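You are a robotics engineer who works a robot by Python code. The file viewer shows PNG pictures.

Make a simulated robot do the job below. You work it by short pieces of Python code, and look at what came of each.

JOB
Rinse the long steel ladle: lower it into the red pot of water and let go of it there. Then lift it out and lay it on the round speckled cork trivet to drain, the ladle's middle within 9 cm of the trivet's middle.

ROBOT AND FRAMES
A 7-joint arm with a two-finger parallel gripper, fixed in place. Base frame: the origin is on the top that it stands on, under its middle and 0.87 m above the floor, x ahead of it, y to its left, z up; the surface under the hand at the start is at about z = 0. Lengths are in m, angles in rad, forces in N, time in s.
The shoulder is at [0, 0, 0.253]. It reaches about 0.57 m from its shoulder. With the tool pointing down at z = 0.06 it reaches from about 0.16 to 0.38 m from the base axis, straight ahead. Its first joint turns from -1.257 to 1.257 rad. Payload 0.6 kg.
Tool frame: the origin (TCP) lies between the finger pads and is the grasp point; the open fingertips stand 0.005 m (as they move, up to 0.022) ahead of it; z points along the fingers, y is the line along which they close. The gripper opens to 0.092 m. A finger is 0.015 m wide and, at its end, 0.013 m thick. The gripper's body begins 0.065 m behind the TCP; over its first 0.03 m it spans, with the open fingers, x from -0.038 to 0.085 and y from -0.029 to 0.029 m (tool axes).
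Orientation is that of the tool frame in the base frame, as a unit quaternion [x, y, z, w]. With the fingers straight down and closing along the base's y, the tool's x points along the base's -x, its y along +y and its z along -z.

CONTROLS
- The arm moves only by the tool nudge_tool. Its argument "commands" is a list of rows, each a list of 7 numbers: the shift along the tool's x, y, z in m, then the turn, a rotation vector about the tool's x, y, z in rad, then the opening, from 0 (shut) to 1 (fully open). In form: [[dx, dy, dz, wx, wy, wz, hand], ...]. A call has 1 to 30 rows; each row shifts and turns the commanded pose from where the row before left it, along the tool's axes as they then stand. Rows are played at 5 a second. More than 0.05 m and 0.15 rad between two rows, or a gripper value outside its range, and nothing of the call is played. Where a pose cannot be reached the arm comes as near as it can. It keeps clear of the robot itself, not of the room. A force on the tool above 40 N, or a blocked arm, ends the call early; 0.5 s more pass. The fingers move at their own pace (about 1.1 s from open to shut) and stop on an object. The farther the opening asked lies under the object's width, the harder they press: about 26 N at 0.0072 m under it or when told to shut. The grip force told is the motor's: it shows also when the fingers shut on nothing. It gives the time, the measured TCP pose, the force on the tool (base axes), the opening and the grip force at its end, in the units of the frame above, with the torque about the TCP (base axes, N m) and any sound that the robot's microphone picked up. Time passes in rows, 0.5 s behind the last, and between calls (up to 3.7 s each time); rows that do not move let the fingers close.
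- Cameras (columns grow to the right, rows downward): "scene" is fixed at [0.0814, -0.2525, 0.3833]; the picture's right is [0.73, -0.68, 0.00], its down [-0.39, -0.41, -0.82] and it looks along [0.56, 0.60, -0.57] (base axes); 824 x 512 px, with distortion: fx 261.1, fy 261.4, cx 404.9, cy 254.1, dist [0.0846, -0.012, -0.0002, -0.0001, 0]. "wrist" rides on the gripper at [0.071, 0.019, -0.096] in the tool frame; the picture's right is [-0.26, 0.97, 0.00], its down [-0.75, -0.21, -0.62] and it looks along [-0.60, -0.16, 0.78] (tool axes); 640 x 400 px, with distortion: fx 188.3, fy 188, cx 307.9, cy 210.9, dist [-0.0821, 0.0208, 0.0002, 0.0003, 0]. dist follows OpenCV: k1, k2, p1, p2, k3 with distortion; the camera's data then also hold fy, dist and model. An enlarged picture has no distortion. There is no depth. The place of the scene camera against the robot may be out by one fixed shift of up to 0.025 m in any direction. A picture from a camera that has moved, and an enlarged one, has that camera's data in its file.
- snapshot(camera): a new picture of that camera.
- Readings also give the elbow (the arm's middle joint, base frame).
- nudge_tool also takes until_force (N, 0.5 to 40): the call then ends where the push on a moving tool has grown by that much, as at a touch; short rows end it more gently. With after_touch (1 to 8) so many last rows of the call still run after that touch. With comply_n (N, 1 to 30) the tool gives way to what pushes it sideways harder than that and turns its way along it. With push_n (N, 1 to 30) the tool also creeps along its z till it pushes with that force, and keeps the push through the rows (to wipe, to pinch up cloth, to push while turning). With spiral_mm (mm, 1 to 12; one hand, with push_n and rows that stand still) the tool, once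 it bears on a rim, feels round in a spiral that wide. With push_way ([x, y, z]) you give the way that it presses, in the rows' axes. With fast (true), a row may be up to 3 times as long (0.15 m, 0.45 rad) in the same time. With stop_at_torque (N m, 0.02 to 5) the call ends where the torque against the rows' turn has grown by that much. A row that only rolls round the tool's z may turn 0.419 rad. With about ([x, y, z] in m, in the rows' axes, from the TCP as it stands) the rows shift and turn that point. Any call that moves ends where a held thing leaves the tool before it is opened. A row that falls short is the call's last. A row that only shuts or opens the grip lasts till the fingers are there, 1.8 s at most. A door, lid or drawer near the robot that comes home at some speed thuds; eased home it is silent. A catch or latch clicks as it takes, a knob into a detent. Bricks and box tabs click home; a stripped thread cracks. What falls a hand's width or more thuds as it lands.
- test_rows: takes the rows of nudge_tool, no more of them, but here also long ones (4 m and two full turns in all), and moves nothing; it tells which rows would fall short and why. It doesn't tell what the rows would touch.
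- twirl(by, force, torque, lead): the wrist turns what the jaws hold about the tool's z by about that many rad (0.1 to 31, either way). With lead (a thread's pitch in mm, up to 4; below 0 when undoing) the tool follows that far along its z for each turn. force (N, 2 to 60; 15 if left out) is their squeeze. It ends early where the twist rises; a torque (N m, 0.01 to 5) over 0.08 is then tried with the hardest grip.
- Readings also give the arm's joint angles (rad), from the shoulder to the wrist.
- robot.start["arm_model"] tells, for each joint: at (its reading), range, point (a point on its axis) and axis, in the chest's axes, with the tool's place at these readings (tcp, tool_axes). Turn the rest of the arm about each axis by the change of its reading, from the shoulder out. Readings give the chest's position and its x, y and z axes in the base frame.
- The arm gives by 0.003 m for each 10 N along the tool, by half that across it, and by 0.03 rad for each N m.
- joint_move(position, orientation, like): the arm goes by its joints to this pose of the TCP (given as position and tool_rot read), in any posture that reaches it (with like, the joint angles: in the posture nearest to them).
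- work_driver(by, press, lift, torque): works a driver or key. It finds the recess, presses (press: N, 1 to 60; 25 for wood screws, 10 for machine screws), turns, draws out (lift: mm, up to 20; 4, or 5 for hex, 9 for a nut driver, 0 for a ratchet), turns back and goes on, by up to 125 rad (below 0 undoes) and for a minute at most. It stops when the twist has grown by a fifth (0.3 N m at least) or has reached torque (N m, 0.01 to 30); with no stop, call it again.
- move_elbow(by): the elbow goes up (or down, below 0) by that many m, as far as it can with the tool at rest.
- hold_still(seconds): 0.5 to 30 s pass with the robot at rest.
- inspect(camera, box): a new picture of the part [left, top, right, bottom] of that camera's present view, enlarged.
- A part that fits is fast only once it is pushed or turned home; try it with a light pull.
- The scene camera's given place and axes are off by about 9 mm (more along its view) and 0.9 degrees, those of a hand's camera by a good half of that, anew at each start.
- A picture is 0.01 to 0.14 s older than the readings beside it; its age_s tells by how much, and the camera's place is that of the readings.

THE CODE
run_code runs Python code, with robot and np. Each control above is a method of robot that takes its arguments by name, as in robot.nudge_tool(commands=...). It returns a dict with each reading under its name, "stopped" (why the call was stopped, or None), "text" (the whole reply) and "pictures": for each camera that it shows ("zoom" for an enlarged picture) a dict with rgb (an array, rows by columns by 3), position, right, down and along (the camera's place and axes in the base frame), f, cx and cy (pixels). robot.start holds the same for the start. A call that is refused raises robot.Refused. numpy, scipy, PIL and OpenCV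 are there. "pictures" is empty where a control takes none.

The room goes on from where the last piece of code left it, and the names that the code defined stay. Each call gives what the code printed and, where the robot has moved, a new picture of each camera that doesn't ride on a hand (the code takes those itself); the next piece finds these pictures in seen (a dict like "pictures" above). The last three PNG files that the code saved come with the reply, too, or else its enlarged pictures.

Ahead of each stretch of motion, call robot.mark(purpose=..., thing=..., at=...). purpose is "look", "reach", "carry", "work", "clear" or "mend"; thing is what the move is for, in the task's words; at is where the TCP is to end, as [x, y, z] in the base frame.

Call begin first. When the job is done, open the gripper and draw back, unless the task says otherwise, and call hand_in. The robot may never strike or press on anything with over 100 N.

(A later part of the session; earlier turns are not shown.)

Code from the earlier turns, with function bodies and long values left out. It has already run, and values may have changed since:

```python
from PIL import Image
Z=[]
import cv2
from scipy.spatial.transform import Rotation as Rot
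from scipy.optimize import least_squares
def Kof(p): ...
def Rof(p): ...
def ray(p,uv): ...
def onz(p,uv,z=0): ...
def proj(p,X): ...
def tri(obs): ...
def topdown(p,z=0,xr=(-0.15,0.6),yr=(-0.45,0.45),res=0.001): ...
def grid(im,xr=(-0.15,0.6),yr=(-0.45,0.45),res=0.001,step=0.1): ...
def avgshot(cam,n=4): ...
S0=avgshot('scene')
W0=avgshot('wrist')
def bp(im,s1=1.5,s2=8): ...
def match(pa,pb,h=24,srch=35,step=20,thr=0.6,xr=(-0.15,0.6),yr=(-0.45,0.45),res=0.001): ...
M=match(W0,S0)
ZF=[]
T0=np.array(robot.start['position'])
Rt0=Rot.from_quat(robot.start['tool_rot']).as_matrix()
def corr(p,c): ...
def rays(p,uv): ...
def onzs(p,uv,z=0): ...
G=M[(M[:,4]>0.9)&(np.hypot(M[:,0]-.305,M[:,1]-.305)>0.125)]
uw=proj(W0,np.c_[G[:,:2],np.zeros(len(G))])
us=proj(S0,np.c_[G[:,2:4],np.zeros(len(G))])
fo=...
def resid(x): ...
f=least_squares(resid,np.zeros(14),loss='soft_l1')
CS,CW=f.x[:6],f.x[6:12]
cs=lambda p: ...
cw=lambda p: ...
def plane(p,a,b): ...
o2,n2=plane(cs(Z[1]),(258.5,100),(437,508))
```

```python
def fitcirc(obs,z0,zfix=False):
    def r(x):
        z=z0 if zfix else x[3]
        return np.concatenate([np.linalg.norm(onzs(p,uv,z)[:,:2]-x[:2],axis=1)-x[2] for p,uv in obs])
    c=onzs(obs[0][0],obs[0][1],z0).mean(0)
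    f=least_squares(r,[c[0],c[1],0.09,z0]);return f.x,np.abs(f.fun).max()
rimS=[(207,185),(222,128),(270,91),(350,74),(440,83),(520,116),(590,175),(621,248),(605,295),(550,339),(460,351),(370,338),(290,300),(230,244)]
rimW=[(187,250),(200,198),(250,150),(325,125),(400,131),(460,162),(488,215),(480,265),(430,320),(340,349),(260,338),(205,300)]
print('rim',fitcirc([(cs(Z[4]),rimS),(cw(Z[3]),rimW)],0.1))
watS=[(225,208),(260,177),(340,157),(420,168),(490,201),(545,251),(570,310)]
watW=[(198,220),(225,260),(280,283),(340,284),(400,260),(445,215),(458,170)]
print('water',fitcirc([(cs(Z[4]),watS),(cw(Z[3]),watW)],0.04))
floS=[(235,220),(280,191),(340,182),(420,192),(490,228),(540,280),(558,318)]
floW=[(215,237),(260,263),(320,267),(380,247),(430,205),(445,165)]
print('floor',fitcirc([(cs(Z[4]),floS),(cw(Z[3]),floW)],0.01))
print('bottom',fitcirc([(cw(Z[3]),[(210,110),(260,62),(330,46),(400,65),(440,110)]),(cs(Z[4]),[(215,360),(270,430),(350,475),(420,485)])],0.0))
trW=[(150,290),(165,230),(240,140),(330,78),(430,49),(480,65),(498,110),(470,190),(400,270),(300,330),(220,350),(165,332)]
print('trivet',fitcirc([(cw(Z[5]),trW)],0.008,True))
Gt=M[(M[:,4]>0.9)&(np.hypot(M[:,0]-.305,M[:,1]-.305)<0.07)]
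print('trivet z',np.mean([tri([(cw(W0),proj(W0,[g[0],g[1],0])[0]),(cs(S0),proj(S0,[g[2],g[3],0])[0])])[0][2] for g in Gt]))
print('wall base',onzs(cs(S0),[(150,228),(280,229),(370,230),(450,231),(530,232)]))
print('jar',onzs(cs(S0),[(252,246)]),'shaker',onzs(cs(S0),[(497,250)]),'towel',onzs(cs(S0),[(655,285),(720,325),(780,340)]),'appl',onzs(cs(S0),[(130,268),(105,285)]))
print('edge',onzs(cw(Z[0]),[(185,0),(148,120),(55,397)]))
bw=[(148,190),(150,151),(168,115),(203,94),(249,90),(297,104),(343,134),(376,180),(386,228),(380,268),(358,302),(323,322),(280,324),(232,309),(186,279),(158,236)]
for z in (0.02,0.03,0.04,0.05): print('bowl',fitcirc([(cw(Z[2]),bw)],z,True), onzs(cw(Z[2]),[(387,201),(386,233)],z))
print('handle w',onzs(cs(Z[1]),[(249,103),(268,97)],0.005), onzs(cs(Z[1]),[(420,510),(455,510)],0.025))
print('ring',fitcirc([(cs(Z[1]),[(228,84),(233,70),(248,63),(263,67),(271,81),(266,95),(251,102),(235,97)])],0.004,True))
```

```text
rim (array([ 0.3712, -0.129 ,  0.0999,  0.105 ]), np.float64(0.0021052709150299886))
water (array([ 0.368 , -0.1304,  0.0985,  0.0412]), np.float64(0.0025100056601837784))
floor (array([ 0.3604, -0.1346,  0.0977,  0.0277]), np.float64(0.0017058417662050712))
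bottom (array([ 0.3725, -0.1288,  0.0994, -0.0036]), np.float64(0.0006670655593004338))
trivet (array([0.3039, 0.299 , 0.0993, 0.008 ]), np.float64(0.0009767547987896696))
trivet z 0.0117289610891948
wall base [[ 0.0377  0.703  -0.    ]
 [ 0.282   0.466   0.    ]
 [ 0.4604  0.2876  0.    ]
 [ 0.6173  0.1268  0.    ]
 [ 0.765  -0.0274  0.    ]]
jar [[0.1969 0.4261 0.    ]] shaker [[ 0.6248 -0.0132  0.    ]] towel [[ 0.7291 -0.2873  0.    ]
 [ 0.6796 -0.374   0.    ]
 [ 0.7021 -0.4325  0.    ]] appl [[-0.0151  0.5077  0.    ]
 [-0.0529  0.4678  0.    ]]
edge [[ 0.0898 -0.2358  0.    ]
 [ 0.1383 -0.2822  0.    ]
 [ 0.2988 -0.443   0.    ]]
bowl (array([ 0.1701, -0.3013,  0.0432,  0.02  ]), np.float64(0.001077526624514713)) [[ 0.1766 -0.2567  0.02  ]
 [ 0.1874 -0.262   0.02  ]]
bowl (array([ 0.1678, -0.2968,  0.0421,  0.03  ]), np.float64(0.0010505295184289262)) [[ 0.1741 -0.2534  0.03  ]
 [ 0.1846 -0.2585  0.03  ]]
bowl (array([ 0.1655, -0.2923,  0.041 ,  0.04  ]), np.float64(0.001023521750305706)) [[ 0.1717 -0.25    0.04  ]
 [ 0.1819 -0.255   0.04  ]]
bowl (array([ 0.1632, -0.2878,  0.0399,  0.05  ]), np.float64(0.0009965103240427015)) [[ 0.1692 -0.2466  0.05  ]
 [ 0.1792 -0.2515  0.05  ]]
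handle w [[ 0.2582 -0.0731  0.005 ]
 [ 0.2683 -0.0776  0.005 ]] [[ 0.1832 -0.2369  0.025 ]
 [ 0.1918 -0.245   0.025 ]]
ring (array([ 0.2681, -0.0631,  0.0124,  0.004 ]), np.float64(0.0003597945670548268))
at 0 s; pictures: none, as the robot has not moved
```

```python
B0=np.array([0.1665,-0.2945]);RG=np.array([0.2675,-0.0640]);u=(RG-B0)/np.linalg.norm(RG-B0);n=np.array([u[1],-u[0]])
print(np.degrees(np.arctan2(u[1],u[0])),np.linalg.norm(RG-B0))
for a,b in [((229,137),(373,378)),((175,127),(418,460)),((140,180),(540,460)),((183,205),(521,385))]:
    X,e=tri([(cw(Z[3]),a),(cs(Z[4]),b)]);print(X,round(e[0],4),'s,n',(X[:2]-B0)@u,(X[:2]-B0)@n)
AM=robot.start['arm_model'];CH=np.array(robot.start['chest position'])
def fk(q,allp=False):
    R=np.eye(3);t=np.zeros(3);pts=[]
    for i in range(7):
        p=np.array(AM['point'][i]);pts.append(R@p+t+CH);Ri=Rot.from_rotvec(np.array(AM['axis'][i])*(q[i]-AM['at'][i])).as_matrix()
        t=t+R@(p-Ri@p);R=R@Ri
    P=R@np.array(AM['tcp'])+t+CH;RR=R@np.array(AM['tool_axes']).T
    return (P,RR,pts) if allp else (P,RR)
lo,hi=np.array(AM['range']).T
def ik(P,R,q0):
    def r(q):
        p,rr=fk(q);return np.r_[(p-P)*10,Rot.from_matrix(R.T@rr).as_rotvec(),0.002*q[2],0.001*(q-q0)]
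    f=least_squares(r,np.clip(q0,lo+1e-3,hi-1e-3),bounds=(lo,hi));return f.x,np.linalg.norm(f.fun[:3])/10,np.linalg.norm(f.fun[3:6])
def toolR(head,lean):
    # head: heading bowl->ring (deg); lean>0: the hand's top leans toward the ring; tool x points to the bowl
    h,l=np.radians([head,lean]);uu=np.array([np.cos(h),np.sin(h),0]);up=np.array([0,0,1.])
    z=-(up*np.cos(l)+uu*np.sin(l));x=-(uu*np.cos(l)-up*np.sin(l));return np.array([x,np.cross(z,x),z]).T
def hv(h): return np.array([np.cos(np.radians(h)),np.sin(np.radians(h)),0])
POT=np.array([0.3715,-0.129,0]);TRV=np.array([0.303,0.297,0.011])
q=np.array(AM['at']);sg=0.085;L=13
def show(name,P,R):
    global q
    q,e1,e2=ik(P,R,q);w=P-0.184*R[:,2]-CH;print(name,P,'wrist',np.linalg.norm(w).round(3),q.round(2),round(e1,4),round(e2,3))
show('pick',np.r_[B0+sg*u,0.033],toolR(66,L))
for h in (60,45,30,15):
    for b,zb,a in [(-0.03,0.165,30),(-0.048,0.049,21)]:
        ar=np.radians(a);show(f'pot h{h} a{a}',POT+hv(h)*(b+sg*np.cos(ar))+[0,0,zb+sg*np.sin(ar)+.005],toolR(h,L-7-a))
for h in (165,180,200):
    show(f'triv {h}',TRV+hv(h)*(sg-0.05)+[0,0,0.033],toolR(h,L+2))
print(np.linalg.norm(AM['point'][3]),np.linalg.norm(np.subtract(AM['point'][5],AM['point'][3])))
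```

```text
66.33803081693507 0.25165700864470275
[ 0.2766 -0.1776  0.0876] 0.0001 s,n 0.15123995229285592 0.05389036393757747
[ 0.2628 -0.2083  0.0835] 0.0008 s,n 0.1176446288110947 0.05360033563397201
[ 0.2915 -0.2406  0.0897] 0.0003 s,n 0.09951794022387742 0.0928453422227832
[ 0.3203 -0.2212  0.0857] 0.0008 s,n 0.12885749503401123 0.1114113873966079
pick [ 0.2006 -0.2166  0.033 ] wrist 0.285 [ 0.57  0.87 -0.12  1.7   0.15  0.52 -1.88] 0.0 0.0
pot h60 a30 [ 0.3933 -0.0912  0.2125] wrist 0.409 [ 0.47  1.14  0.45  0.24  0.    1.59 -1.34] 0.0062 0.113
pot h60 a21 [ 0.3872 -0.1018  0.0845] wrist 0.391 [ 0.4   1.43  0.26  0.24  0.    1.4  -1.42] 0.0019 0.035
pot h45 a30 [ 0.4023 -0.0982  0.2125] wrist 0.402 [ 0.46  1.14  0.41  0.24  0.    1.52 -1.1 ] 0.0044 0.08
pot h45 a21 [ 0.3937 -0.1068  0.0845] wrist 0.387 [ 0.4   1.43  0.24  0.24  0.    1.35 -1.16] 0.001 0.018
pot h30 a30 [ 0.4093 -0.1072  0.2125] wrist 0.395 [ 0.44  1.13  0.35  0.24  0.    1.46 -0.86] 0.0028 0.052
pot h30 a21 [ 0.3987 -0.1133  0.0845] wrist 0.383 [ 0.39  1.43  0.21  0.24  0.    1.31 -0.9 ] 0.0002 0.003
pot h15 a30 [ 0.4136 -0.1177  0.2125] wrist 0.39 [ 0.41  1.12  0.26  0.24  0.    1.41 -0.6 ] 0.0016 0.029
pot h15 a21 [ 0.4018 -0.1209  0.0845] wrist 0.38 [ 0.39  1.33  0.12  0.44 -0.11  1.16 -0.54] 0.0 0.0
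triv 165 [0.2692 0.3061 0.044 ] wrist 0.391 [-0.99  1.54 -0.25  0.24  0.    1.25 -1.89] 0.0019 0.035
triv 180 [0.268 0.297 0.044] wrist 0.372 [-0.87  1.61 -0.39  0.03 -0.66  1.26 -1.58] 0.0 0.0
triv 200 [0.2701 0.285  0.044 ] wrist 0.353 [-0.8   1.56 -0.84  0.03 -1.21  0.81 -1.4 ] 0.0 0.0
0.1913546968328711 0.19137572991369622
at 0 s; pictures: none, as the robot has not moved
```

```python
from scipy.spatial.transform import Slerp
ST=robot.start
def cur(): return np.array(ST['position']),Rot.from_quat(ST['tool_rot']).as_matrix()
def sm(t,a=0,b=1):
    t=np.clip((t-a)/(b-a),0,1);return t*t*(3-2*t)
def rows_of(poses,start=None):
    P,R=start or cur();out=[]
    for p,r,g in poses:
        out.append([float(v) for v in np.r_[R.T@(p-P),Rot.from_matrix(R.T@r).as_rotvec(),g]]);P,R=p,r
    return out
def slerp(Ra,Rb,t): return Ra@Rot.from_rotvec(t*Rot.from_matrix(Ra.T@Rb).as_rotvec()).as_matrix()
def play(rows,**k):
    global ST
    ST=robot.nudge_tool(commands=rows,**k);print(ST['text']);return ST
def lim(rows):
    a=np.array(rows);return len(a),np.linalg.norm(a[:,:3],axis=1).max(),np.linalg.norm(a[:,3:6],axis=1).max()
sg=0.088
Pa,Ra=cur();Pb=np.r_[B0+sg*u,0.10];Rb=toolR(66.3,2)
N=15;ps=[]
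for t in np.arange(1,N+1)/N:
    ps.append((Pa+(Pb-Pa)*[sm(t,0,.6),sm(t,.25,1),sm(t)],slerp(Ra,Rb,sm(t,.18,1)),1+(0.42-1)*sm(t,.1,.8)))
rows=rows_of(ps);print(lim(rows));tr=robot.test_rows(commands=rows);print(tr['text'])
print(tr.keys())
```

```text
(15, np.float64(0.024833216822138286), np.float64(0.14040079800575997))
every row is in reach
dict_keys(['stopped', 'text', 'every row is in reach', 'pictures'])
at 0 s; pictures: scene
```

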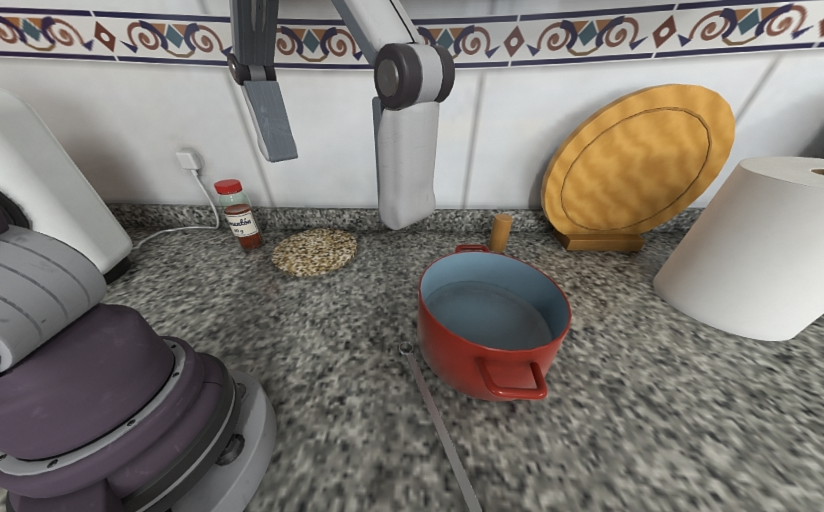

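```python
robot.mark(purpose='reach',thing='long steel ladle',at=[float(v) for v in Pb])
play(rows)
W1=avgshot('wrist');ST1=ST
Image.fromarray(W1['rgb']).resize((1280,800),Image.LANCZOS).save('w.png')
```

```text
time: 3.4
position: [0.2015, -0.2118, 0.1002]
tool_rot: [-0.546, 0.837, -0.008, -0.015]
wrist_force: [0.7, 0.8, 0.2]
moment: [-0.02, 0.0, -0.03]
gripper_width: 0.0396
finger_force: 0.0
joint angles: [0.574, 0.667, -0.36, 1.641, -0.283, 0.833, -1.805]
elbow: [0.1074, -0.0792, 0.389]
joints allow a turn about the tool's z of: [5.411, -1.745]
chest position: [-0.0007, -0.0006, 0.2535]
chest axes: [[1.0, 0.0, 0.0], [0.0, 1.0, 0.0], [0.0, 0.0, 1.0]]
at 3 s; pictures: scene, w.png
```

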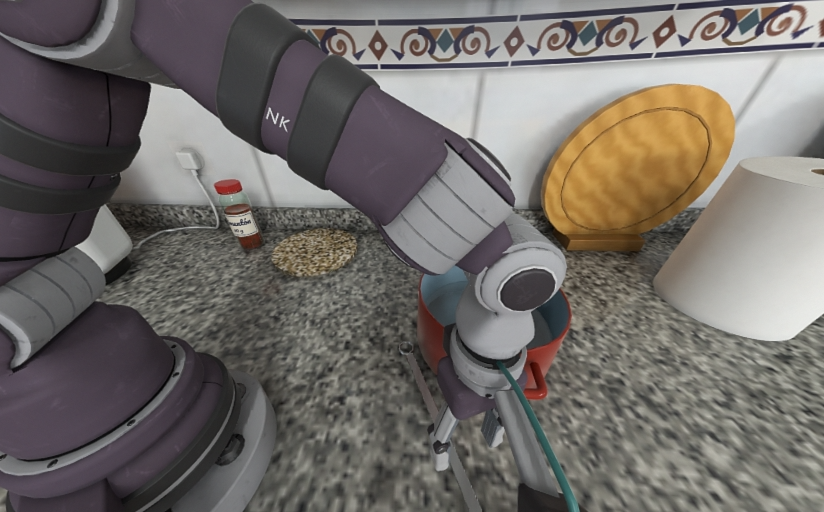

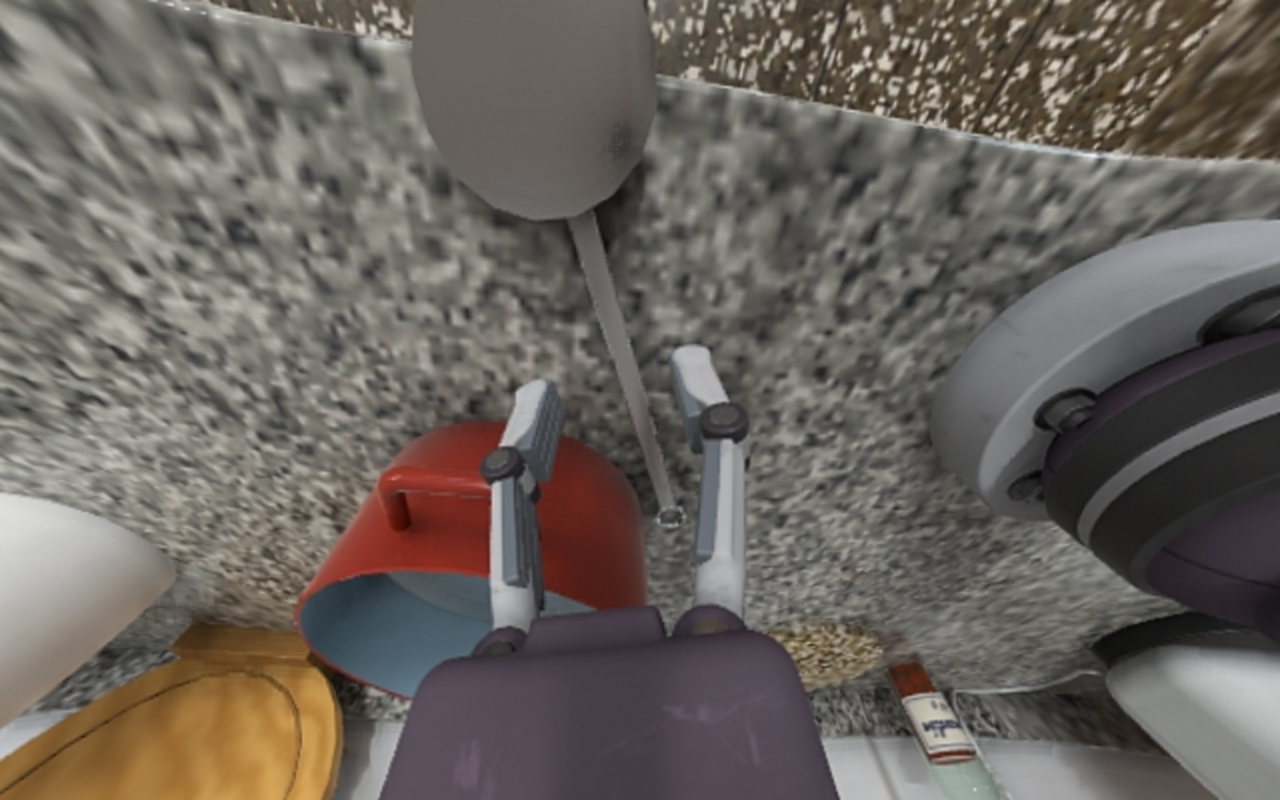

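```python
Z1=[]
for i,(c,b) in enumerate([('wrist',[245,80,345,150]),('wrist',[295,215,375,275]),('scene',[400,330,600,512])]):
    r=robot.inspect(camera=c,box=b); p=r['pictures']['zoom']; Z1.append(p)
    Image.fromarray(p['rgb']).save(f'z{i}.png')
M1=match(cw(W1),cw(W0),h=20,srch=10,step=20,thr=0.85)
print(len(M1))
for m in M1[::6]: print(m[:2],m[2:4]-m[:2],m[4].round(2))
```

```text
291
[ 0.57 -0.26] [-0.0023 -0.0027] 0.88
[ 0.55 -0.26] [-0.0017 -0.0032] 0.86
[ 0.53 -0.28] [-0.0024 -0.0027] 0.86
[ 0.51 -0.3 ] [-0.003  -0.0024] 0.92
[ 0.49 -0.32] [-0.0027 -0.0027] 0.92
[ 0.47 -0.32] [-0.0027 -0.0026] 0.94
[ 0.45 -0.32] [-0.0027 -0.0024] 0.96
[ 0.43 -0.3 ] [-0.0027 -0.0025] 0.96
[ 0.41 -0.3 ] [-0.0029 -0.0026] 0.97
[ 0.39 -0.3 ] [-0.0027 -0.0024] 0.96
[ 0.37 -0.32] [-0.0027 -0.0023] 0.97
[ 0.35 -0.34] [-0.0028 -0.0026] 0.98
[ 0.33 -0.34] [-0.0028 -0.0026] 0.98
[ 0.31 -0.28] [-0.0029 -0.0021] 0.95
[ 0.31 -0.4 ] [-0.0028 -0.0028] 0.9
[ 0.29 -0.34] [-0.0029 -0.0025] 0.98
[0.27 0.12] [-0.0021  0.0004] 0.93
[ 0.27 -0.3 ] [-0.0029 -0.0022] 0.99
[0.25 0.14] [-0.0021  0.0009] 0.97
[ 0.25 -0.24] [-0.0029 -0.0018] 0.99
[ 0.25 -0.36] [-0.003  -0.0025] 0.94
[0.23 0.1 ] [-0.0022  0.0005] 0.98
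[ 0.23 -0.24] [-0.0027 -0.0019] 0.96
[0.21 0.22] [-0.002   0.0008] 0.9
[0.21 0.1 ] [-0.0022  0.0007] 0.98
[ 0.21 -0.02] [-0.0026 -0.0001] 0.88
[0.19 0.16] [-0.0023  0.0008] 0.95
[0.19 0.04] [-0.0025  0.0002] 0.98
[0.17 0.26] [-0.002   0.0011] 0.86
[0.17 0.14] [-0.0024  0.0007] 0.95
[0.17 0.02] [-0.0025  0.0002] 0.99
[ 0.17 -0.1 ] [-0.0031 -0.0006] 0.86
[0.15 0.2 ] [-0.0022  0.0013] 0.95
[0.15 0.08] [-0.0025  0.0007] 0.98
[ 0.15 -0.04] [-0.0027 -0.0002] 0.99
[ 0.15 -0.16] [-0.0029 -0.001 ] 0.99
[0.13 0.24] [-0.0023  0.0017] 0.94
[0.13 0.12] [-0.0026  0.0009] 0.99
[0.13 0.  ] [-0.0027  0.0001] 0.99
[ 0.13 -0.12] [-0.0029 -0.0007] 0.99
[ 0.13 -0.24] [-0.003  -0.0017] 0.92
[0.11 0.1 ] [-0.0027  0.0009] 0.99
[ 0.11 -0.02] [-0.0027 -0.    ] 0.97
[ 0.11 -0.14] [-0.003  -0.0008] 1.0
[0.09 0.14] [-0.0027  0.0011] 0.96
[ 0.09 -0.1 ] [-0.0031 -0.0005] 0.99
[ 0.07 -0.08] [-0.0028 -0.0005] 0.97
[ 0.05 -0.08] [-0.0028 -0.0008] 0.91
[ 0.03 -0.1 ] [-0.0029 -0.0009] 0.96
at 3 s; pictures: z0.png, z1.png, z2.png
```

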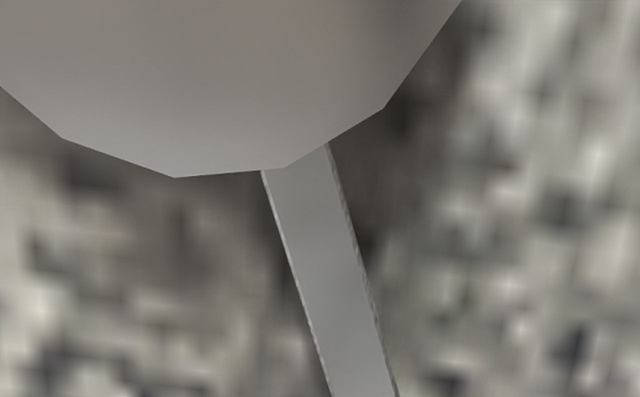

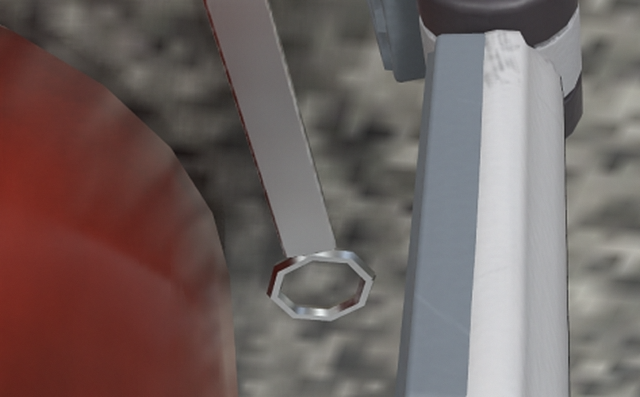

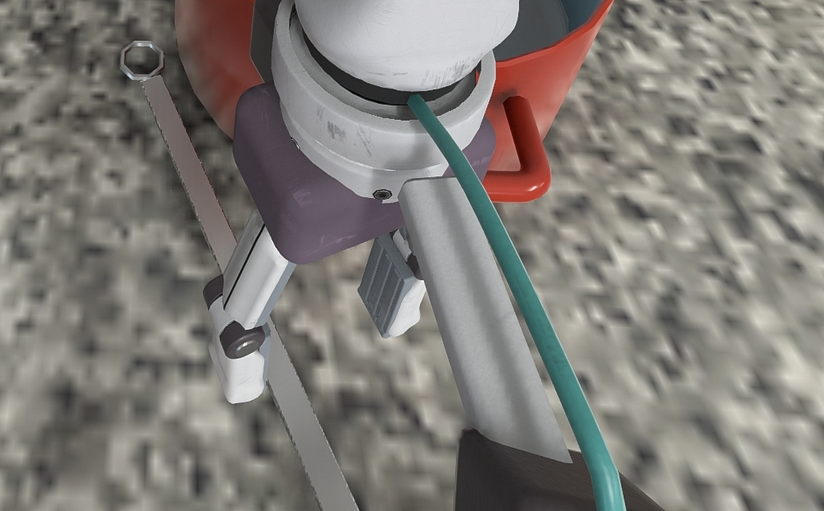

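```python
G1=M1[(M1[:,4]>0.94)&(np.hypot(M1[:,0]-.305,M1[:,1]-.305)>0.125)]
u1a=proj(cw(W1),np.c_[G1[:,:2],np.zeros(len(G1))]);u1b=proj(cw(W0),np.c_[G1[:,2:4],np.zeros(len(G1))])
def resid2(x):
    c=x[6:12]
    return np.r_[resid(x[:14]),((onzs(corr(W1,c+x[14:]),u1a)-onzs(corr(W0,c),u1b))[:,:2]/0.0005).ravel(),x[14:17]/0.0005,x[17:]/0.002]
f=least_squares(resid2,np.r_[CS,CW,np.zeros(8)],loss='soft_l1');CS,CW=f.x[:6],f.x[6:12];C1=CW+f.x[14:]
print(f.x,f.cost);c1=lambda p:corr(p,C1)
print('ring',tri([(cw(Z[0]),(550,240)),(cs(Z[1]),(249.5,82)),(c1(Z1[1]),(321,286))]))
print('handle end',tri([(cw(Z[0]),(532,238.5)),(cs(Z[1]),(258.5,100)),(c1(Z1[1]),(311,255))]))
print('rim vertex',tri([(cw(Z[2]),(386,228)),(c1(Z1[0]),(285,167))]),tri([(cw(Z[2]),(380,268)),(c1(Z1[0]),(175,177))]))
bw1=np.array([(412,55),(418,105),(428,135),(455,180),(495,209),(535,220),(575,216),(612,194),(640,158),(655,112),(657,55)])/2-.25
print('bowl',fitcirc([(cw(Z[2]),bw),(c1(W1),bw1)],0.04))
def fit3(obs,x0):
    def r(x):
        nn=np.array([x[4],x[5],1]);out=[]
        for p,uv in obs:
            o,v=rays(p,uv);X=o+v*(((x[:3]-o)@nn)/(v@nn))[:,None];out.append(np.linalg.norm(X-x[:3],axis=1)-x[3])
        return np.concatenate(out)
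    f=least_squares(r,x0);return f.x,np.abs(f.fun).max()
print(fit3([(cw(Z[2]),bw),(c1(W1),bw1),(c1(Z1[0]),[(62,138),(175,177),(285,167),(383,108)])],[.166,-.294,.04,.04,0,0]))
pl=[plane(cs(Z[1]),(258.5,100),(437,508)),plane(cw(Z[0]),(532,238.5),(208,194.5)),plane(c1(Z1[0]),(297,162),(365,396))]
o_,va=ray(c1(Z1[0]),(297,162));_,vb=ray(c1(Z1[1]),(311,255));nn=np.cross(va,vb);pl[2]=(o_,nn/np.linalg.norm(nn))
for s in (0.04,0.088,0.15,0.24):
    A=np.array([p[1] for p in pl]+[np.r_[u,0]]);b=np.array([p[1]@p[0] for p in pl]+[B0@u+s]);X=np.linalg.lstsq(A,b,rcond=None)[0];print(s,X,A@X-b)
for z in (0.02,0.03,0.04):
    print(z,[abs(np.diff(onzs(p,uv,z)[:,:2]@n)[0]).round(4) for p,uv in [(cw(Z[2]),[(387,201),(386,233)]),(c1(Z1[0]),[(260,171),(330,143)])]])
print('rim',fitcirc([(cs(Z[4]),rimS),(cw(Z[3]),rimW)],0.1));print('water',fitcirc([(cs(Z[4]),watS),(cw(Z[3]),watW)],0.04));print('floor',fitcirc([(cs(Z[4]),floS),(cw(Z[3]),floW)],0.01))
print('trivet',fitcirc([(cw(Z[5]),trW)],0.011,True))
```

```text
[ 0.008   0.0122  0.016   0.0008 -0.0041  0.0082 -0.0022  0.001   0.0054
  0.001   0.0149 -0.0052  0.0007 -0.0006  0.0014 -0.0007 -0.001   0.0001
 -0.0049 -0.0003] 53.93828523568059
ring (array([ 0.2646, -0.0648,  0.0146]), [0.0008132722852147575, 0.0013594862458439526, 0.0006938335948674048])
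handle end (array([ 0.2603, -0.0759,  0.0151]), [0.0011381667161107312, 0.0018609190851651641, 0.0009761677874558109])
rim vertex (array([ 0.1845, -0.2565,  0.0294]), [0.0003631640390951191, 0.00036316403909508835]) (array([ 0.1988, -0.2657,  0.0265]), [0.00022542081058677424, 0.00022542081058678326])
bowl (array([ 0.1694, -0.2955,  0.0419,  0.0295]), np.float64(0.0013930861073671377))
(array([ 0.1693, -0.2951,  0.0303,  0.0415,  0.001 ,  0.0409]), np.float64(0.0012915702534083348))
0.04 [ 0.1824 -0.2578  0.0229] [-0.0001  0.0001 -0.0001  0.    ]
0.088 [ 0.2011 -0.2136  0.0219] [-0.  0. -0.  0.]
0.15 [ 0.2252 -0.1565  0.0206] [ 0.0001 -0.      0.     -0.    ]
0.24 [ 0.2603 -0.0736  0.0188] [ 0.0002 -0.0001  0.0001 -0.    ]
0.02 [np.float64(0.012), np.float64(0.0117)]
0.03 [np.float64(0.0117), np.float64(0.011)]
0.04 [np.float64(0.0114), np.float64(0.0103)]
rim (array([ 0.3727, -0.1264,  0.1004,  0.1057]), np.float64(0.0023165528263467683))
water (array([ 0.37  , -0.1274,  0.0987,  0.0416]), np.float64(0.0024866913653268374))
floor (array([ 0.3626, -0.1317,  0.0978,  0.028 ]), np.float64(0.0016321428718080594))
trivet (array([0.3024, 0.3017, 0.0996, 0.011 ]), np.float64(0.0012551477037187897))
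at 3 s; pictures: none, as the robot has not moved
```

```python
Pa,Ra=cur();Pg=np.array([0.2011,-0.2136,0.0285]);Rg=toolR(67.0,2)
N=6;ps=[(Pa+(Pg-Pa)*sm(t),slerp(Ra,Rg,sm(t)),0.42-0.09*sm(t)) for t in np.arange(1,N+1)/N]
ps+=[(Pg,Rg,0.0)]
robot.mark(purpose='reach',thing='long steel ladle',at=[float(v) for v in Pg])
rows=rows_of(ps);rows[-1][:6]=[0]*6
play(rows);STg=ST
W2=avgshot('wrist')
Image.fromarray(W2['rgb']).resize((1280,800),Image.LANCZOS).save('w.png')
Z2=robot.inspect(camera='wrist',box=[255,160,375,310])['pictures']['zoom'];Image.fromarray(Z2['rgb']).resize((1280,794),Image.LANCZOS).save('z0.png')
```

```text
time: 5.9
position: [0.2006, -0.2143, 0.0287]
tool_rot: [-0.551, 0.834, -0.011, -0.014]
wrist_force: [-0.5, -0.7, 0.7]
moment: [0.0, -0.03, 0.0]
gripper_width: 0.012
finger_force: 25.6
joint angles: [0.604, 0.925, -0.33, 1.614, -0.279, 0.597, -1.812]
elbow: [0.1318, -0.0959, 0.3489]
joints allow a turn about the tool's z of: [5.411, -1.745]
chest position: [-0.0007, -0.0006, 0.2535]
chest axes: [[1.0, 0.0, 0.0], [0.0, 1.0, 0.0], [0.0, 0.0, 1.0]]
at 6 s; pictures: scene, w.png, z0.png
```

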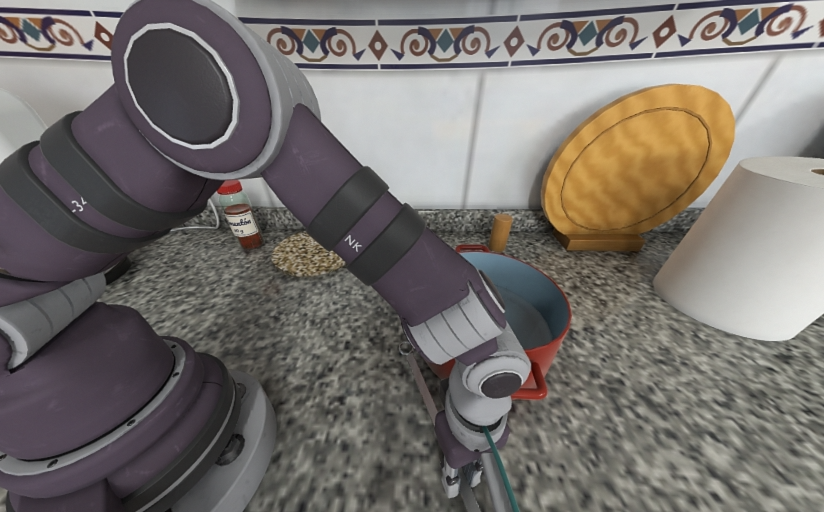

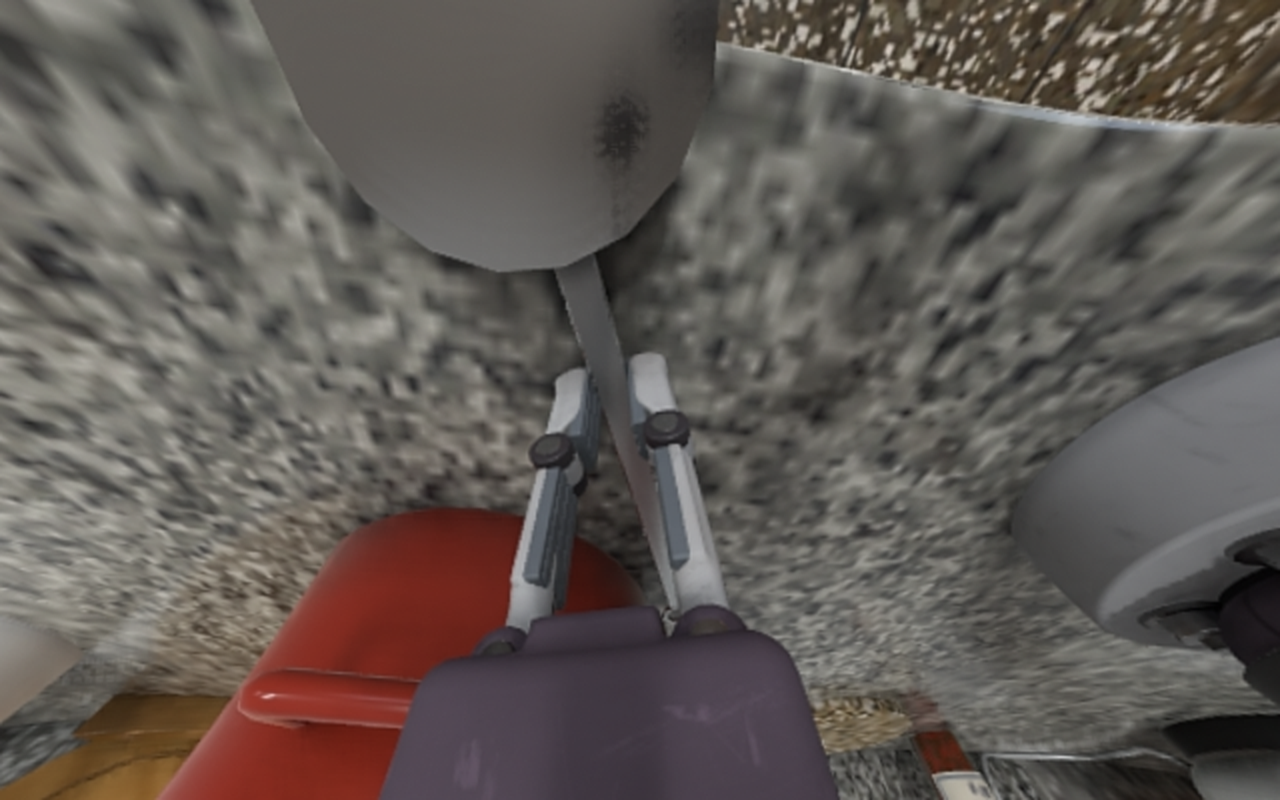

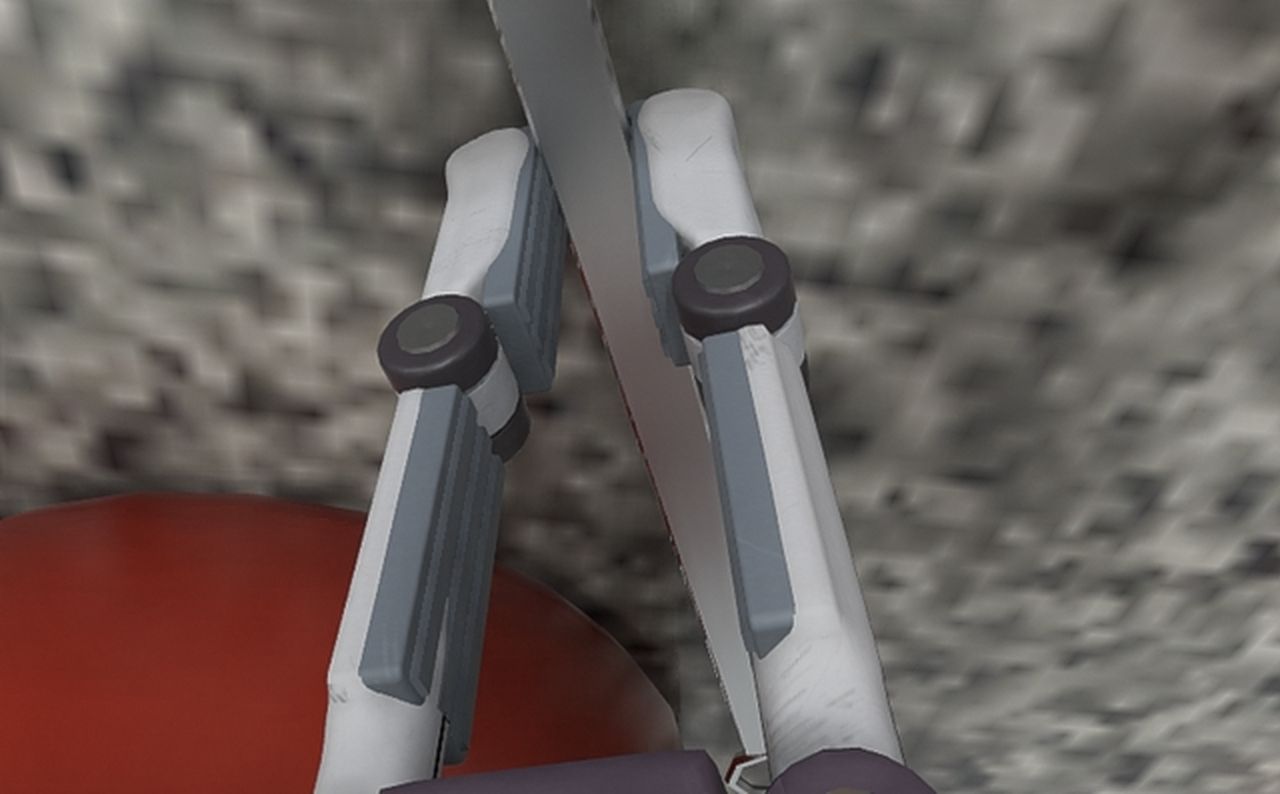

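```python
Pg_,Rg_=cur()
def totool(X,st=None):
    P,R=(Pg_,Rg_) if st is None else (np.array(st['position']),Rot.from_quat(st['tool_rot']).as_matrix());return (np.array(X)-P)@R
def on_y(p,uv,y,st):
    P,R=np.array(st['position']),Rot.from_quat(st['tool_rot']).as_matrix();o,v=ray(p,uv);o=(o-P)@R;v=v@R;return o+v*(y-o[1])/v[1]
for uv in [(488,0),(570,243),(690,590)]: print(on_y(cw(Z2),np.array(uv)/2,-.006,STg))
W2uv=np.array([(565,266),(498,271),(432,251),(626,234)])/2-.25
for a,b in zip(W2uv,[(285,167),(175,177),(62,138),(383,108)]): print(tri([(c1(W2),a),(c1(Z1[0]),b)]))
POT=np.array([0.3722,-0.1275,0])
for nm,ob in (('floor',[(cs(Z[4]),floS),(cw(Z[3]),floW)]),('water',[(cs(Z[4]),watS),(cw(Z[3]),watW)])):
    for z in (0.004,0.01,0.02,0.03,0.04,0.05): print(nm,z,[np.linalg.norm(onzs(p,uv,z)[:,:2]-POT[:2],axis=1).round(3) for p,uv in ob])
bc=np.array([0.1693,-0.2951,0.030])
th,ph=np.meshgrid(np.linspace(0,np.pi/2,8),np.linspace(0,2*np.pi,24,endpoint=False))
bowl=totool(bc+np.c_[(0.042*np.sin(th)*np.cos(ph)).ravel(),(0.042*np.sin(th)*np.sin(ph)).ravel(),(-0.030*np.cos(th)).ravel()])
h0=np.array([0.1824,-0.2578,0.021]);h1=np.array([0.2695,-0.0535,0.013])
hand=totool(h0+np.linspace(0,1,100)[:,None]*(h1-h0));BC=totool(bc)
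body=np.array([[x,y,z] for x in np.linspace(-.038,.085,6) for y in(-.029,0,.029) for z in(-.065,-.08,-.095)])
print(BC,hand[0],hand[-1])
def potdist(X):
    r=np.linalg.norm(X[:,:2]-POT[:2],axis=1);return np.hypot(np.maximum(abs(r-0.0985)-0.002,0),np.maximum(X[:,2]-0.1055,0)).min()
def potpose(h,tilt,b,zlow):
    R=toolR(h,-tilt);P=POT+hv(h)*b-R@BC;P[2]=0;P[2]=zlow-(bowl@R.T)[:,2].min();return P,R
for b in (-0.035,-0.045,-0.052):
  for tilt in (26,28,30,32,34):
    P,R=potpose(35,tilt,b,0.006);print(b,tilt,P,'handle',potdist(hand@R.T+P).round(4),'bowl',potdist(bowl@R.T+P).round(4),'body',potdist(body@R.T+P).round(4),'wrist',np.linalg.norm(P-0.184*R[:,2]-CH).round(3))
```

```text
[ 0.0276 -0.006   0.0141]
[-0.0072 -0.006   0.0126]
[-0.0901 -0.006   0.0115]
(array([ 0.1872, -0.2554,  0.0091]), [0.0004245630417048588, 0.0004245630417047965])
(array([ 0.2019, -0.2662,  0.0127]), [0.00020175536899908785, 0.0002017553689990946])
(array([ 0.2113, -0.2812,  0.0152]), [0.0004100741289888699, 0.00041007412898876267])
(array([ 0.1682, -0.2522,  0.0147]), [0.0010239815204245734, 0.001023981520424634])
floor 0.004 [array([0.108, 0.113, 0.113, 0.117, 0.114, 0.11 , 0.106]), array([0.112, 0.115, 0.112, 0.107, 0.106, 0.102])]
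floor 0.01 [array([0.104, 0.107, 0.107, 0.11 , 0.108, 0.105, 0.103]), array([0.108, 0.11 , 0.106, 0.102, 0.102, 0.099])]
floor 0.02 [array([0.099, 0.098, 0.096, 0.098, 0.098, 0.098, 0.098]), array([0.103, 0.101, 0.097, 0.093, 0.095, 0.096])]
floor 0.03 [array([0.094, 0.09 , 0.085, 0.086, 0.088, 0.091, 0.093]), array([0.097, 0.093, 0.087, 0.084, 0.089, 0.093])]
floor 0.04 [array([0.09 , 0.083, 0.074, 0.074, 0.078, 0.085, 0.09 ]), array([0.093, 0.085, 0.077, 0.075, 0.084, 0.09 ])]
floor 0.05 [array([0.087, 0.076, 0.064, 0.063, 0.069, 0.08 , 0.087]), array([0.089, 0.078, 0.068, 0.066, 0.079, 0.089])]
water 0.004 [array([0.12 , 0.131, 0.141, 0.143, 0.138, 0.129, 0.116]), array([0.112, 0.127, 0.134, 0.137, 0.132, 0.124, 0.113])]
water 0.01 [array([0.116, 0.126, 0.134, 0.135, 0.131, 0.123, 0.112]), array([0.109, 0.122, 0.128, 0.131, 0.127, 0.119, 0.111])]
water 0.02 [array([0.11 , 0.117, 0.122, 0.123, 0.119, 0.114, 0.106]), array([0.105, 0.115, 0.118, 0.121, 0.117, 0.112, 0.106])]
water 0.03 [array([0.105, 0.108, 0.11 , 0.11 , 0.108, 0.106, 0.101]), array([0.101, 0.108, 0.109, 0.11 , 0.108, 0.105, 0.103])]
water 0.04 [array([0.1  , 0.1  , 0.099, 0.098, 0.097, 0.097, 0.096]), array([0.098, 0.101, 0.1  , 0.1  , 0.098, 0.099, 0.099])]
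water 0.05 [array([0.096, 0.093, 0.087, 0.085, 0.086, 0.09 , 0.093]), array([0.096, 0.095, 0.09 , 0.089, 0.089, 0.093, 0.097])]
[ 0.0866 -0.0029  0.0018] [ 0.0468 -0.0003  0.0094] [-0.1754 -0.0003  0.0095]
-0.035 26 [ 0.405  -0.101   0.0785] handle 0.0 bowl 0.0245 body 0.0215 wrist 0.37
-0.035 28 [ 0.4038 -0.1018  0.0815] handle 0.0 bowl 0.0252 body 0.019 wrist 0.366
-0.035 30 [ 0.4026 -0.1027  0.0845] handle 0.0013 bowl 0.026 body 0.0165 wrist 0.363
-0.035 32 [ 0.4012 -0.1036  0.0874] handle 0.0065 bowl 0.0268 body 0.014 wrist 0.359
-0.035 34 [ 0.3999 -0.1046  0.0902] handle 0.0118 bowl 0.0276 body 0.0115 wrist 0.356
-0.045 26 [ 0.3968 -0.1067  0.0785] handle 0.0 bowl 0.0145 body 0.0133 wrist 0.365
-0.045 28 [ 0.3956 -0.1076  0.0815] handle 0.0005 bowl 0.0152 body 0.0109 wrist 0.361
-0.045 30 [ 0.3944 -0.1084  0.0845] handle 0.0062 bowl 0.016 body 0.0085 wrist 0.358
-0.045 32 [ 0.3931 -0.1094  0.0874] handle 0.0118 bowl 0.0168 body 0.0061 wrist 0.355
-0.045 34 [ 0.3917 -0.1103  0.0902] handle 0.0174 bowl 0.0176 body 0.0038 wrist 0.351
-0.052 26 [ 0.3911 -0.1108  0.0785] handle 0.0 bowl 0.0075 body 0.0088 wrist 0.361
-0.052 28 [ 0.3899 -0.1116  0.0815] handle 0.0038 bowl 0.0083 body 0.007 wrist 0.358
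-0.052 30 [ 0.3886 -0.1124  0.0845] handle 0.0096 bowl 0.009 body 0.0058 wrist 0.355
-0.052 32 [ 0.3873 -0.1134  0.0874] handle 0.0155 bowl 0.0098 body 0.0047 wrist 0.351
-0.052 34 [ 0.3859 -0.1143  0.0902] handle 0.0213 bowl 0.0106 body 0.0029 wrist 0.348
at 6 s; pictures: none, as the robot has not moved
```

```python
from scipy.interpolate import PchipInterpolator, CubicSpline
body=np.array([[x,y,z] for x in (-.038,0,.038) for y in(-.029,0,.029) for z in(-.065,-.08,-.095)]+[[x,y,z] for x,z in((.085,-.083),(.10,-.10)) for y in (0,.02,.04)])
fing=np.array([[x,y,z] for x in(-.008,.008) for y in(-.03,.03) for z in(.022,0,-.02,-.04)])
def pose_k(k):
    R=toolR(k[3],-k[4])
    if len(k)>5: R=Rot.from_rotvec(hv(k[3])*np.radians(-k[5])).as_matrix()@R
    return k[:3]-R@BC,R
def mkpath(K):
    K=np.array(K,float);Ps=[pose_k(k) for k in K]
    d=np.r_[0,np.cumsum([max(np.linalg.norm(a[0]-b[0]),0.12*Rot.from_matrix(a[1].T@b[1]).magnitude()) for a,b in zip(Ps,Ps[1:])])]
    return PchipInterpolator(d,K),d
def report(sp,ss):
    for s in ss:
        P,R=pose_k(sp(s));print(round(s,3),P,'h %.3f b %.3f body %.3f f %.3f low %.3f wrist %.3f'%(*[potdist(X@R.T+P) for X in(hand,bowl,body,fing)],(bowl@R.T+P)[:,2].min(),np.linalg.norm(P-0.184*R[:,2]-CH)))
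bin_=POT+hv(30)*-0.037
K=[[*bc,66.9,-2],[0.163,-0.292,0.09,67,4],[0.195,-0.265,0.152,60,14],[0.275,-0.19,0.168,42,26],[0.334,-0.150,0.142,31,32],[bin_[0],bin_[1],0.10,30,32],[bin_[0],bin_[1],0.062,30,30.5]]
sp,d=mkpath(K);print(d);report(sp,np.linspace(0,d[-1],22))
ps=[(*pose_k(sp(s)),0) for s in np.linspace(0,d[-1],26)[1:]]+[(*potpose(30,30.5,-0.037,0.004),0),(*potpose(30,23,-0.037,0.02),0)]
print(robot.test_rows(commands=rows_of(ps))['text'])
```

```text
[0.     0.0694 0.1585 0.2739 0.3457 0.3883 0.4283]
0.0 [ 0.2006 -0.2143  0.0288] h 0.023 b 0.121 body 0.042 f 0.066 low 0.000 wrist 0.294
0.02 [ 0.1964 -0.2139  0.0499] h 0.027 b 0.124 body 0.048 f 0.070 low 0.019 wrist 0.291
0.041 [ 0.1946 -0.2131  0.0705] h 0.029 b 0.125 body 0.059 f 0.071 low 0.037 wrist 0.290
0.061 [ 0.1941 -0.212   0.0901] h 0.030 b 0.124 body 0.073 f 0.071 low 0.054 wrist 0.293
0.082 [ 0.1952 -0.2103  0.1095] h 0.030 b 0.123 body 0.089 f 0.068 low 0.070 wrist 0.297
0.102 [ 0.2018 -0.2067  0.1302] h 0.039 b 0.116 body 0.105 f 0.061 low 0.087 wrist 0.304
0.122 [ 0.2124 -0.2017  0.1499] h 0.054 b 0.109 body 0.121 f 0.054 low 0.103 wrist 0.314
0.143 [ 0.2248 -0.1959  0.1662] h 0.067 b 0.101 body 0.135 f 0.054 low 0.115 wrist 0.323
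0.163 [ 0.237  -0.1897  0.1765] h 0.073 b 0.093 body 0.143 f 0.056 low 0.122 wrist 0.329
0.184 [ 0.2512 -0.1816  0.1842] h 0.076 b 0.081 body 0.146 f 0.059 low 0.126 wrist 0.335
0.204 [ 0.2677 -0.1716  0.1912] h 0.075 b 0.069 body 0.146 f 0.062 low 0.130 wrist 0.339
0.224 [ 0.2857 -0.1608  0.1974] h 0.072 b 0.056 body 0.145 f 0.069 low 0.133 wrist 0.343
0.245 [ 0.3043 -0.1499  0.2025] h 0.070 b 0.045 body 0.144 f 0.074 low 0.134 wrist 0.347
0.265 [ 0.3227 -0.14    0.2063] h 0.073 b 0.037 body 0.144 f 0.082 low 0.135 wrist 0.350
0.286 [ 0.3414 -0.1313  0.2082] h 0.079 b 0.030 body 0.143 f 0.091 low 0.134 wrist 0.354
0.306 [ 0.3638 -0.1222  0.2055] h 0.089 b 0.023 body 0.132 f 0.096 low 0.128 wrist 0.358
0.326 [ 0.3838 -0.1145  0.1988] h 0.099 b 0.021 body 0.120 f 0.090 low 0.118 wrist 0.361
0.347 [ 0.3949 -0.1101  0.1888] h 0.097 b 0.022 body 0.109 f 0.078 low 0.107 wrist 0.362
0.367 [ 0.3995 -0.1081  0.1705] h 0.079 b 0.023 body 0.090 f 0.062 low 0.089 wrist 0.360
0.387 [ 0.4015 -0.1072  0.1482] h 0.059 b 0.025 body 0.068 f 0.044 low 0.067 wrist 0.357
0.408 [ 0.4018 -0.1071  0.1281] h 0.042 b 0.025 body 0.049 f 0.034 low 0.047 wrist 0.356
0.428 [ 0.4025 -0.1066  0.1075] h 0.023 b 0.024 body 0.031 f 0.033 low 0.028 wrist 0.357
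every row is in reach
at 6 s; pictures: scene
```

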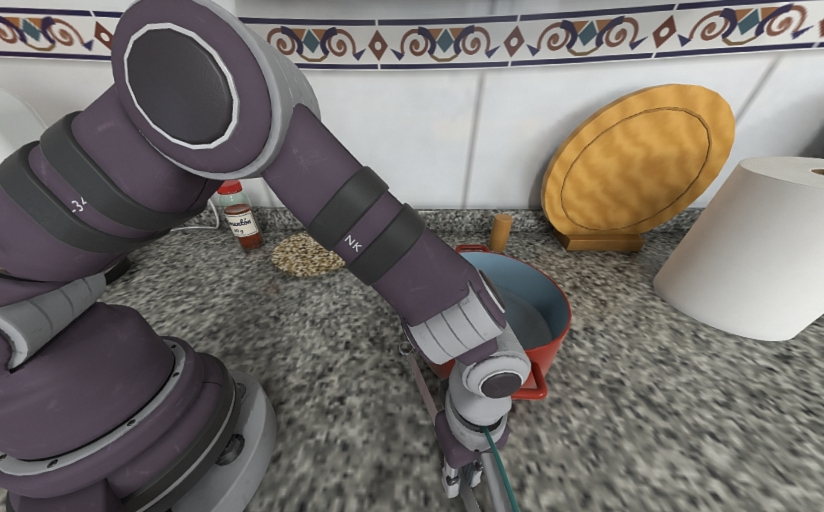

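```python
Pend,_=potpose(30,30,-0.037,0.006)
robot.mark(purpose='carry',thing='long steel ladle into the red pot of water',at=[float(v) for v in Pend])
s1=0.235;N=14
rows=rows_of([(*pose_k(sp(s1*sm(t))),0) for t in np.arange(1,N+1)/N]);print(lim(rows))
play(rows);ST3=ST
W3=avgshot('wrist')
Image.fromarray(W3['rgb']).resize((1280,800),Image.LANCZOS).save('w.png')
Z3=robot.inspect(camera='scene',box=[380,160,660,460])['pictures']['zoom'];Image.fromarray(Z3['rgb']).resize((1648,1022),Image.LANCZOS).save('z0.png')
```

```text
(14, np.float64(0.02802483967847778), np.float64(0.0683293026023154))
time: 9.2
position: [0.2957, -0.1552, 0.2005]
tool_rot: [-0.403, 0.895, 0.079, 0.176]
wrist_force: [-0.7, -0.5, -1.1]
moment: [0.05, -0.04, -0.01]
gripper_width: 0.012
finger_force: 25.4
joint angles: [0.979, 0.733, 0.419, 1.093, -0.459, 1.311, -1.063]
elbow: [0.0865, -0.1131, 0.3815]
joints allow a turn about the tool's z of: [5.76, -2.967]
chest position: [-0.0007, -0.0006, 0.2535]
chest axes: [[1.0, 0.0, 0.0], [0.0, 1.0, 0.0], [0.0, 0.0, 1.0]]
at 9 s; pictures: scene, w.png, z0.png
```

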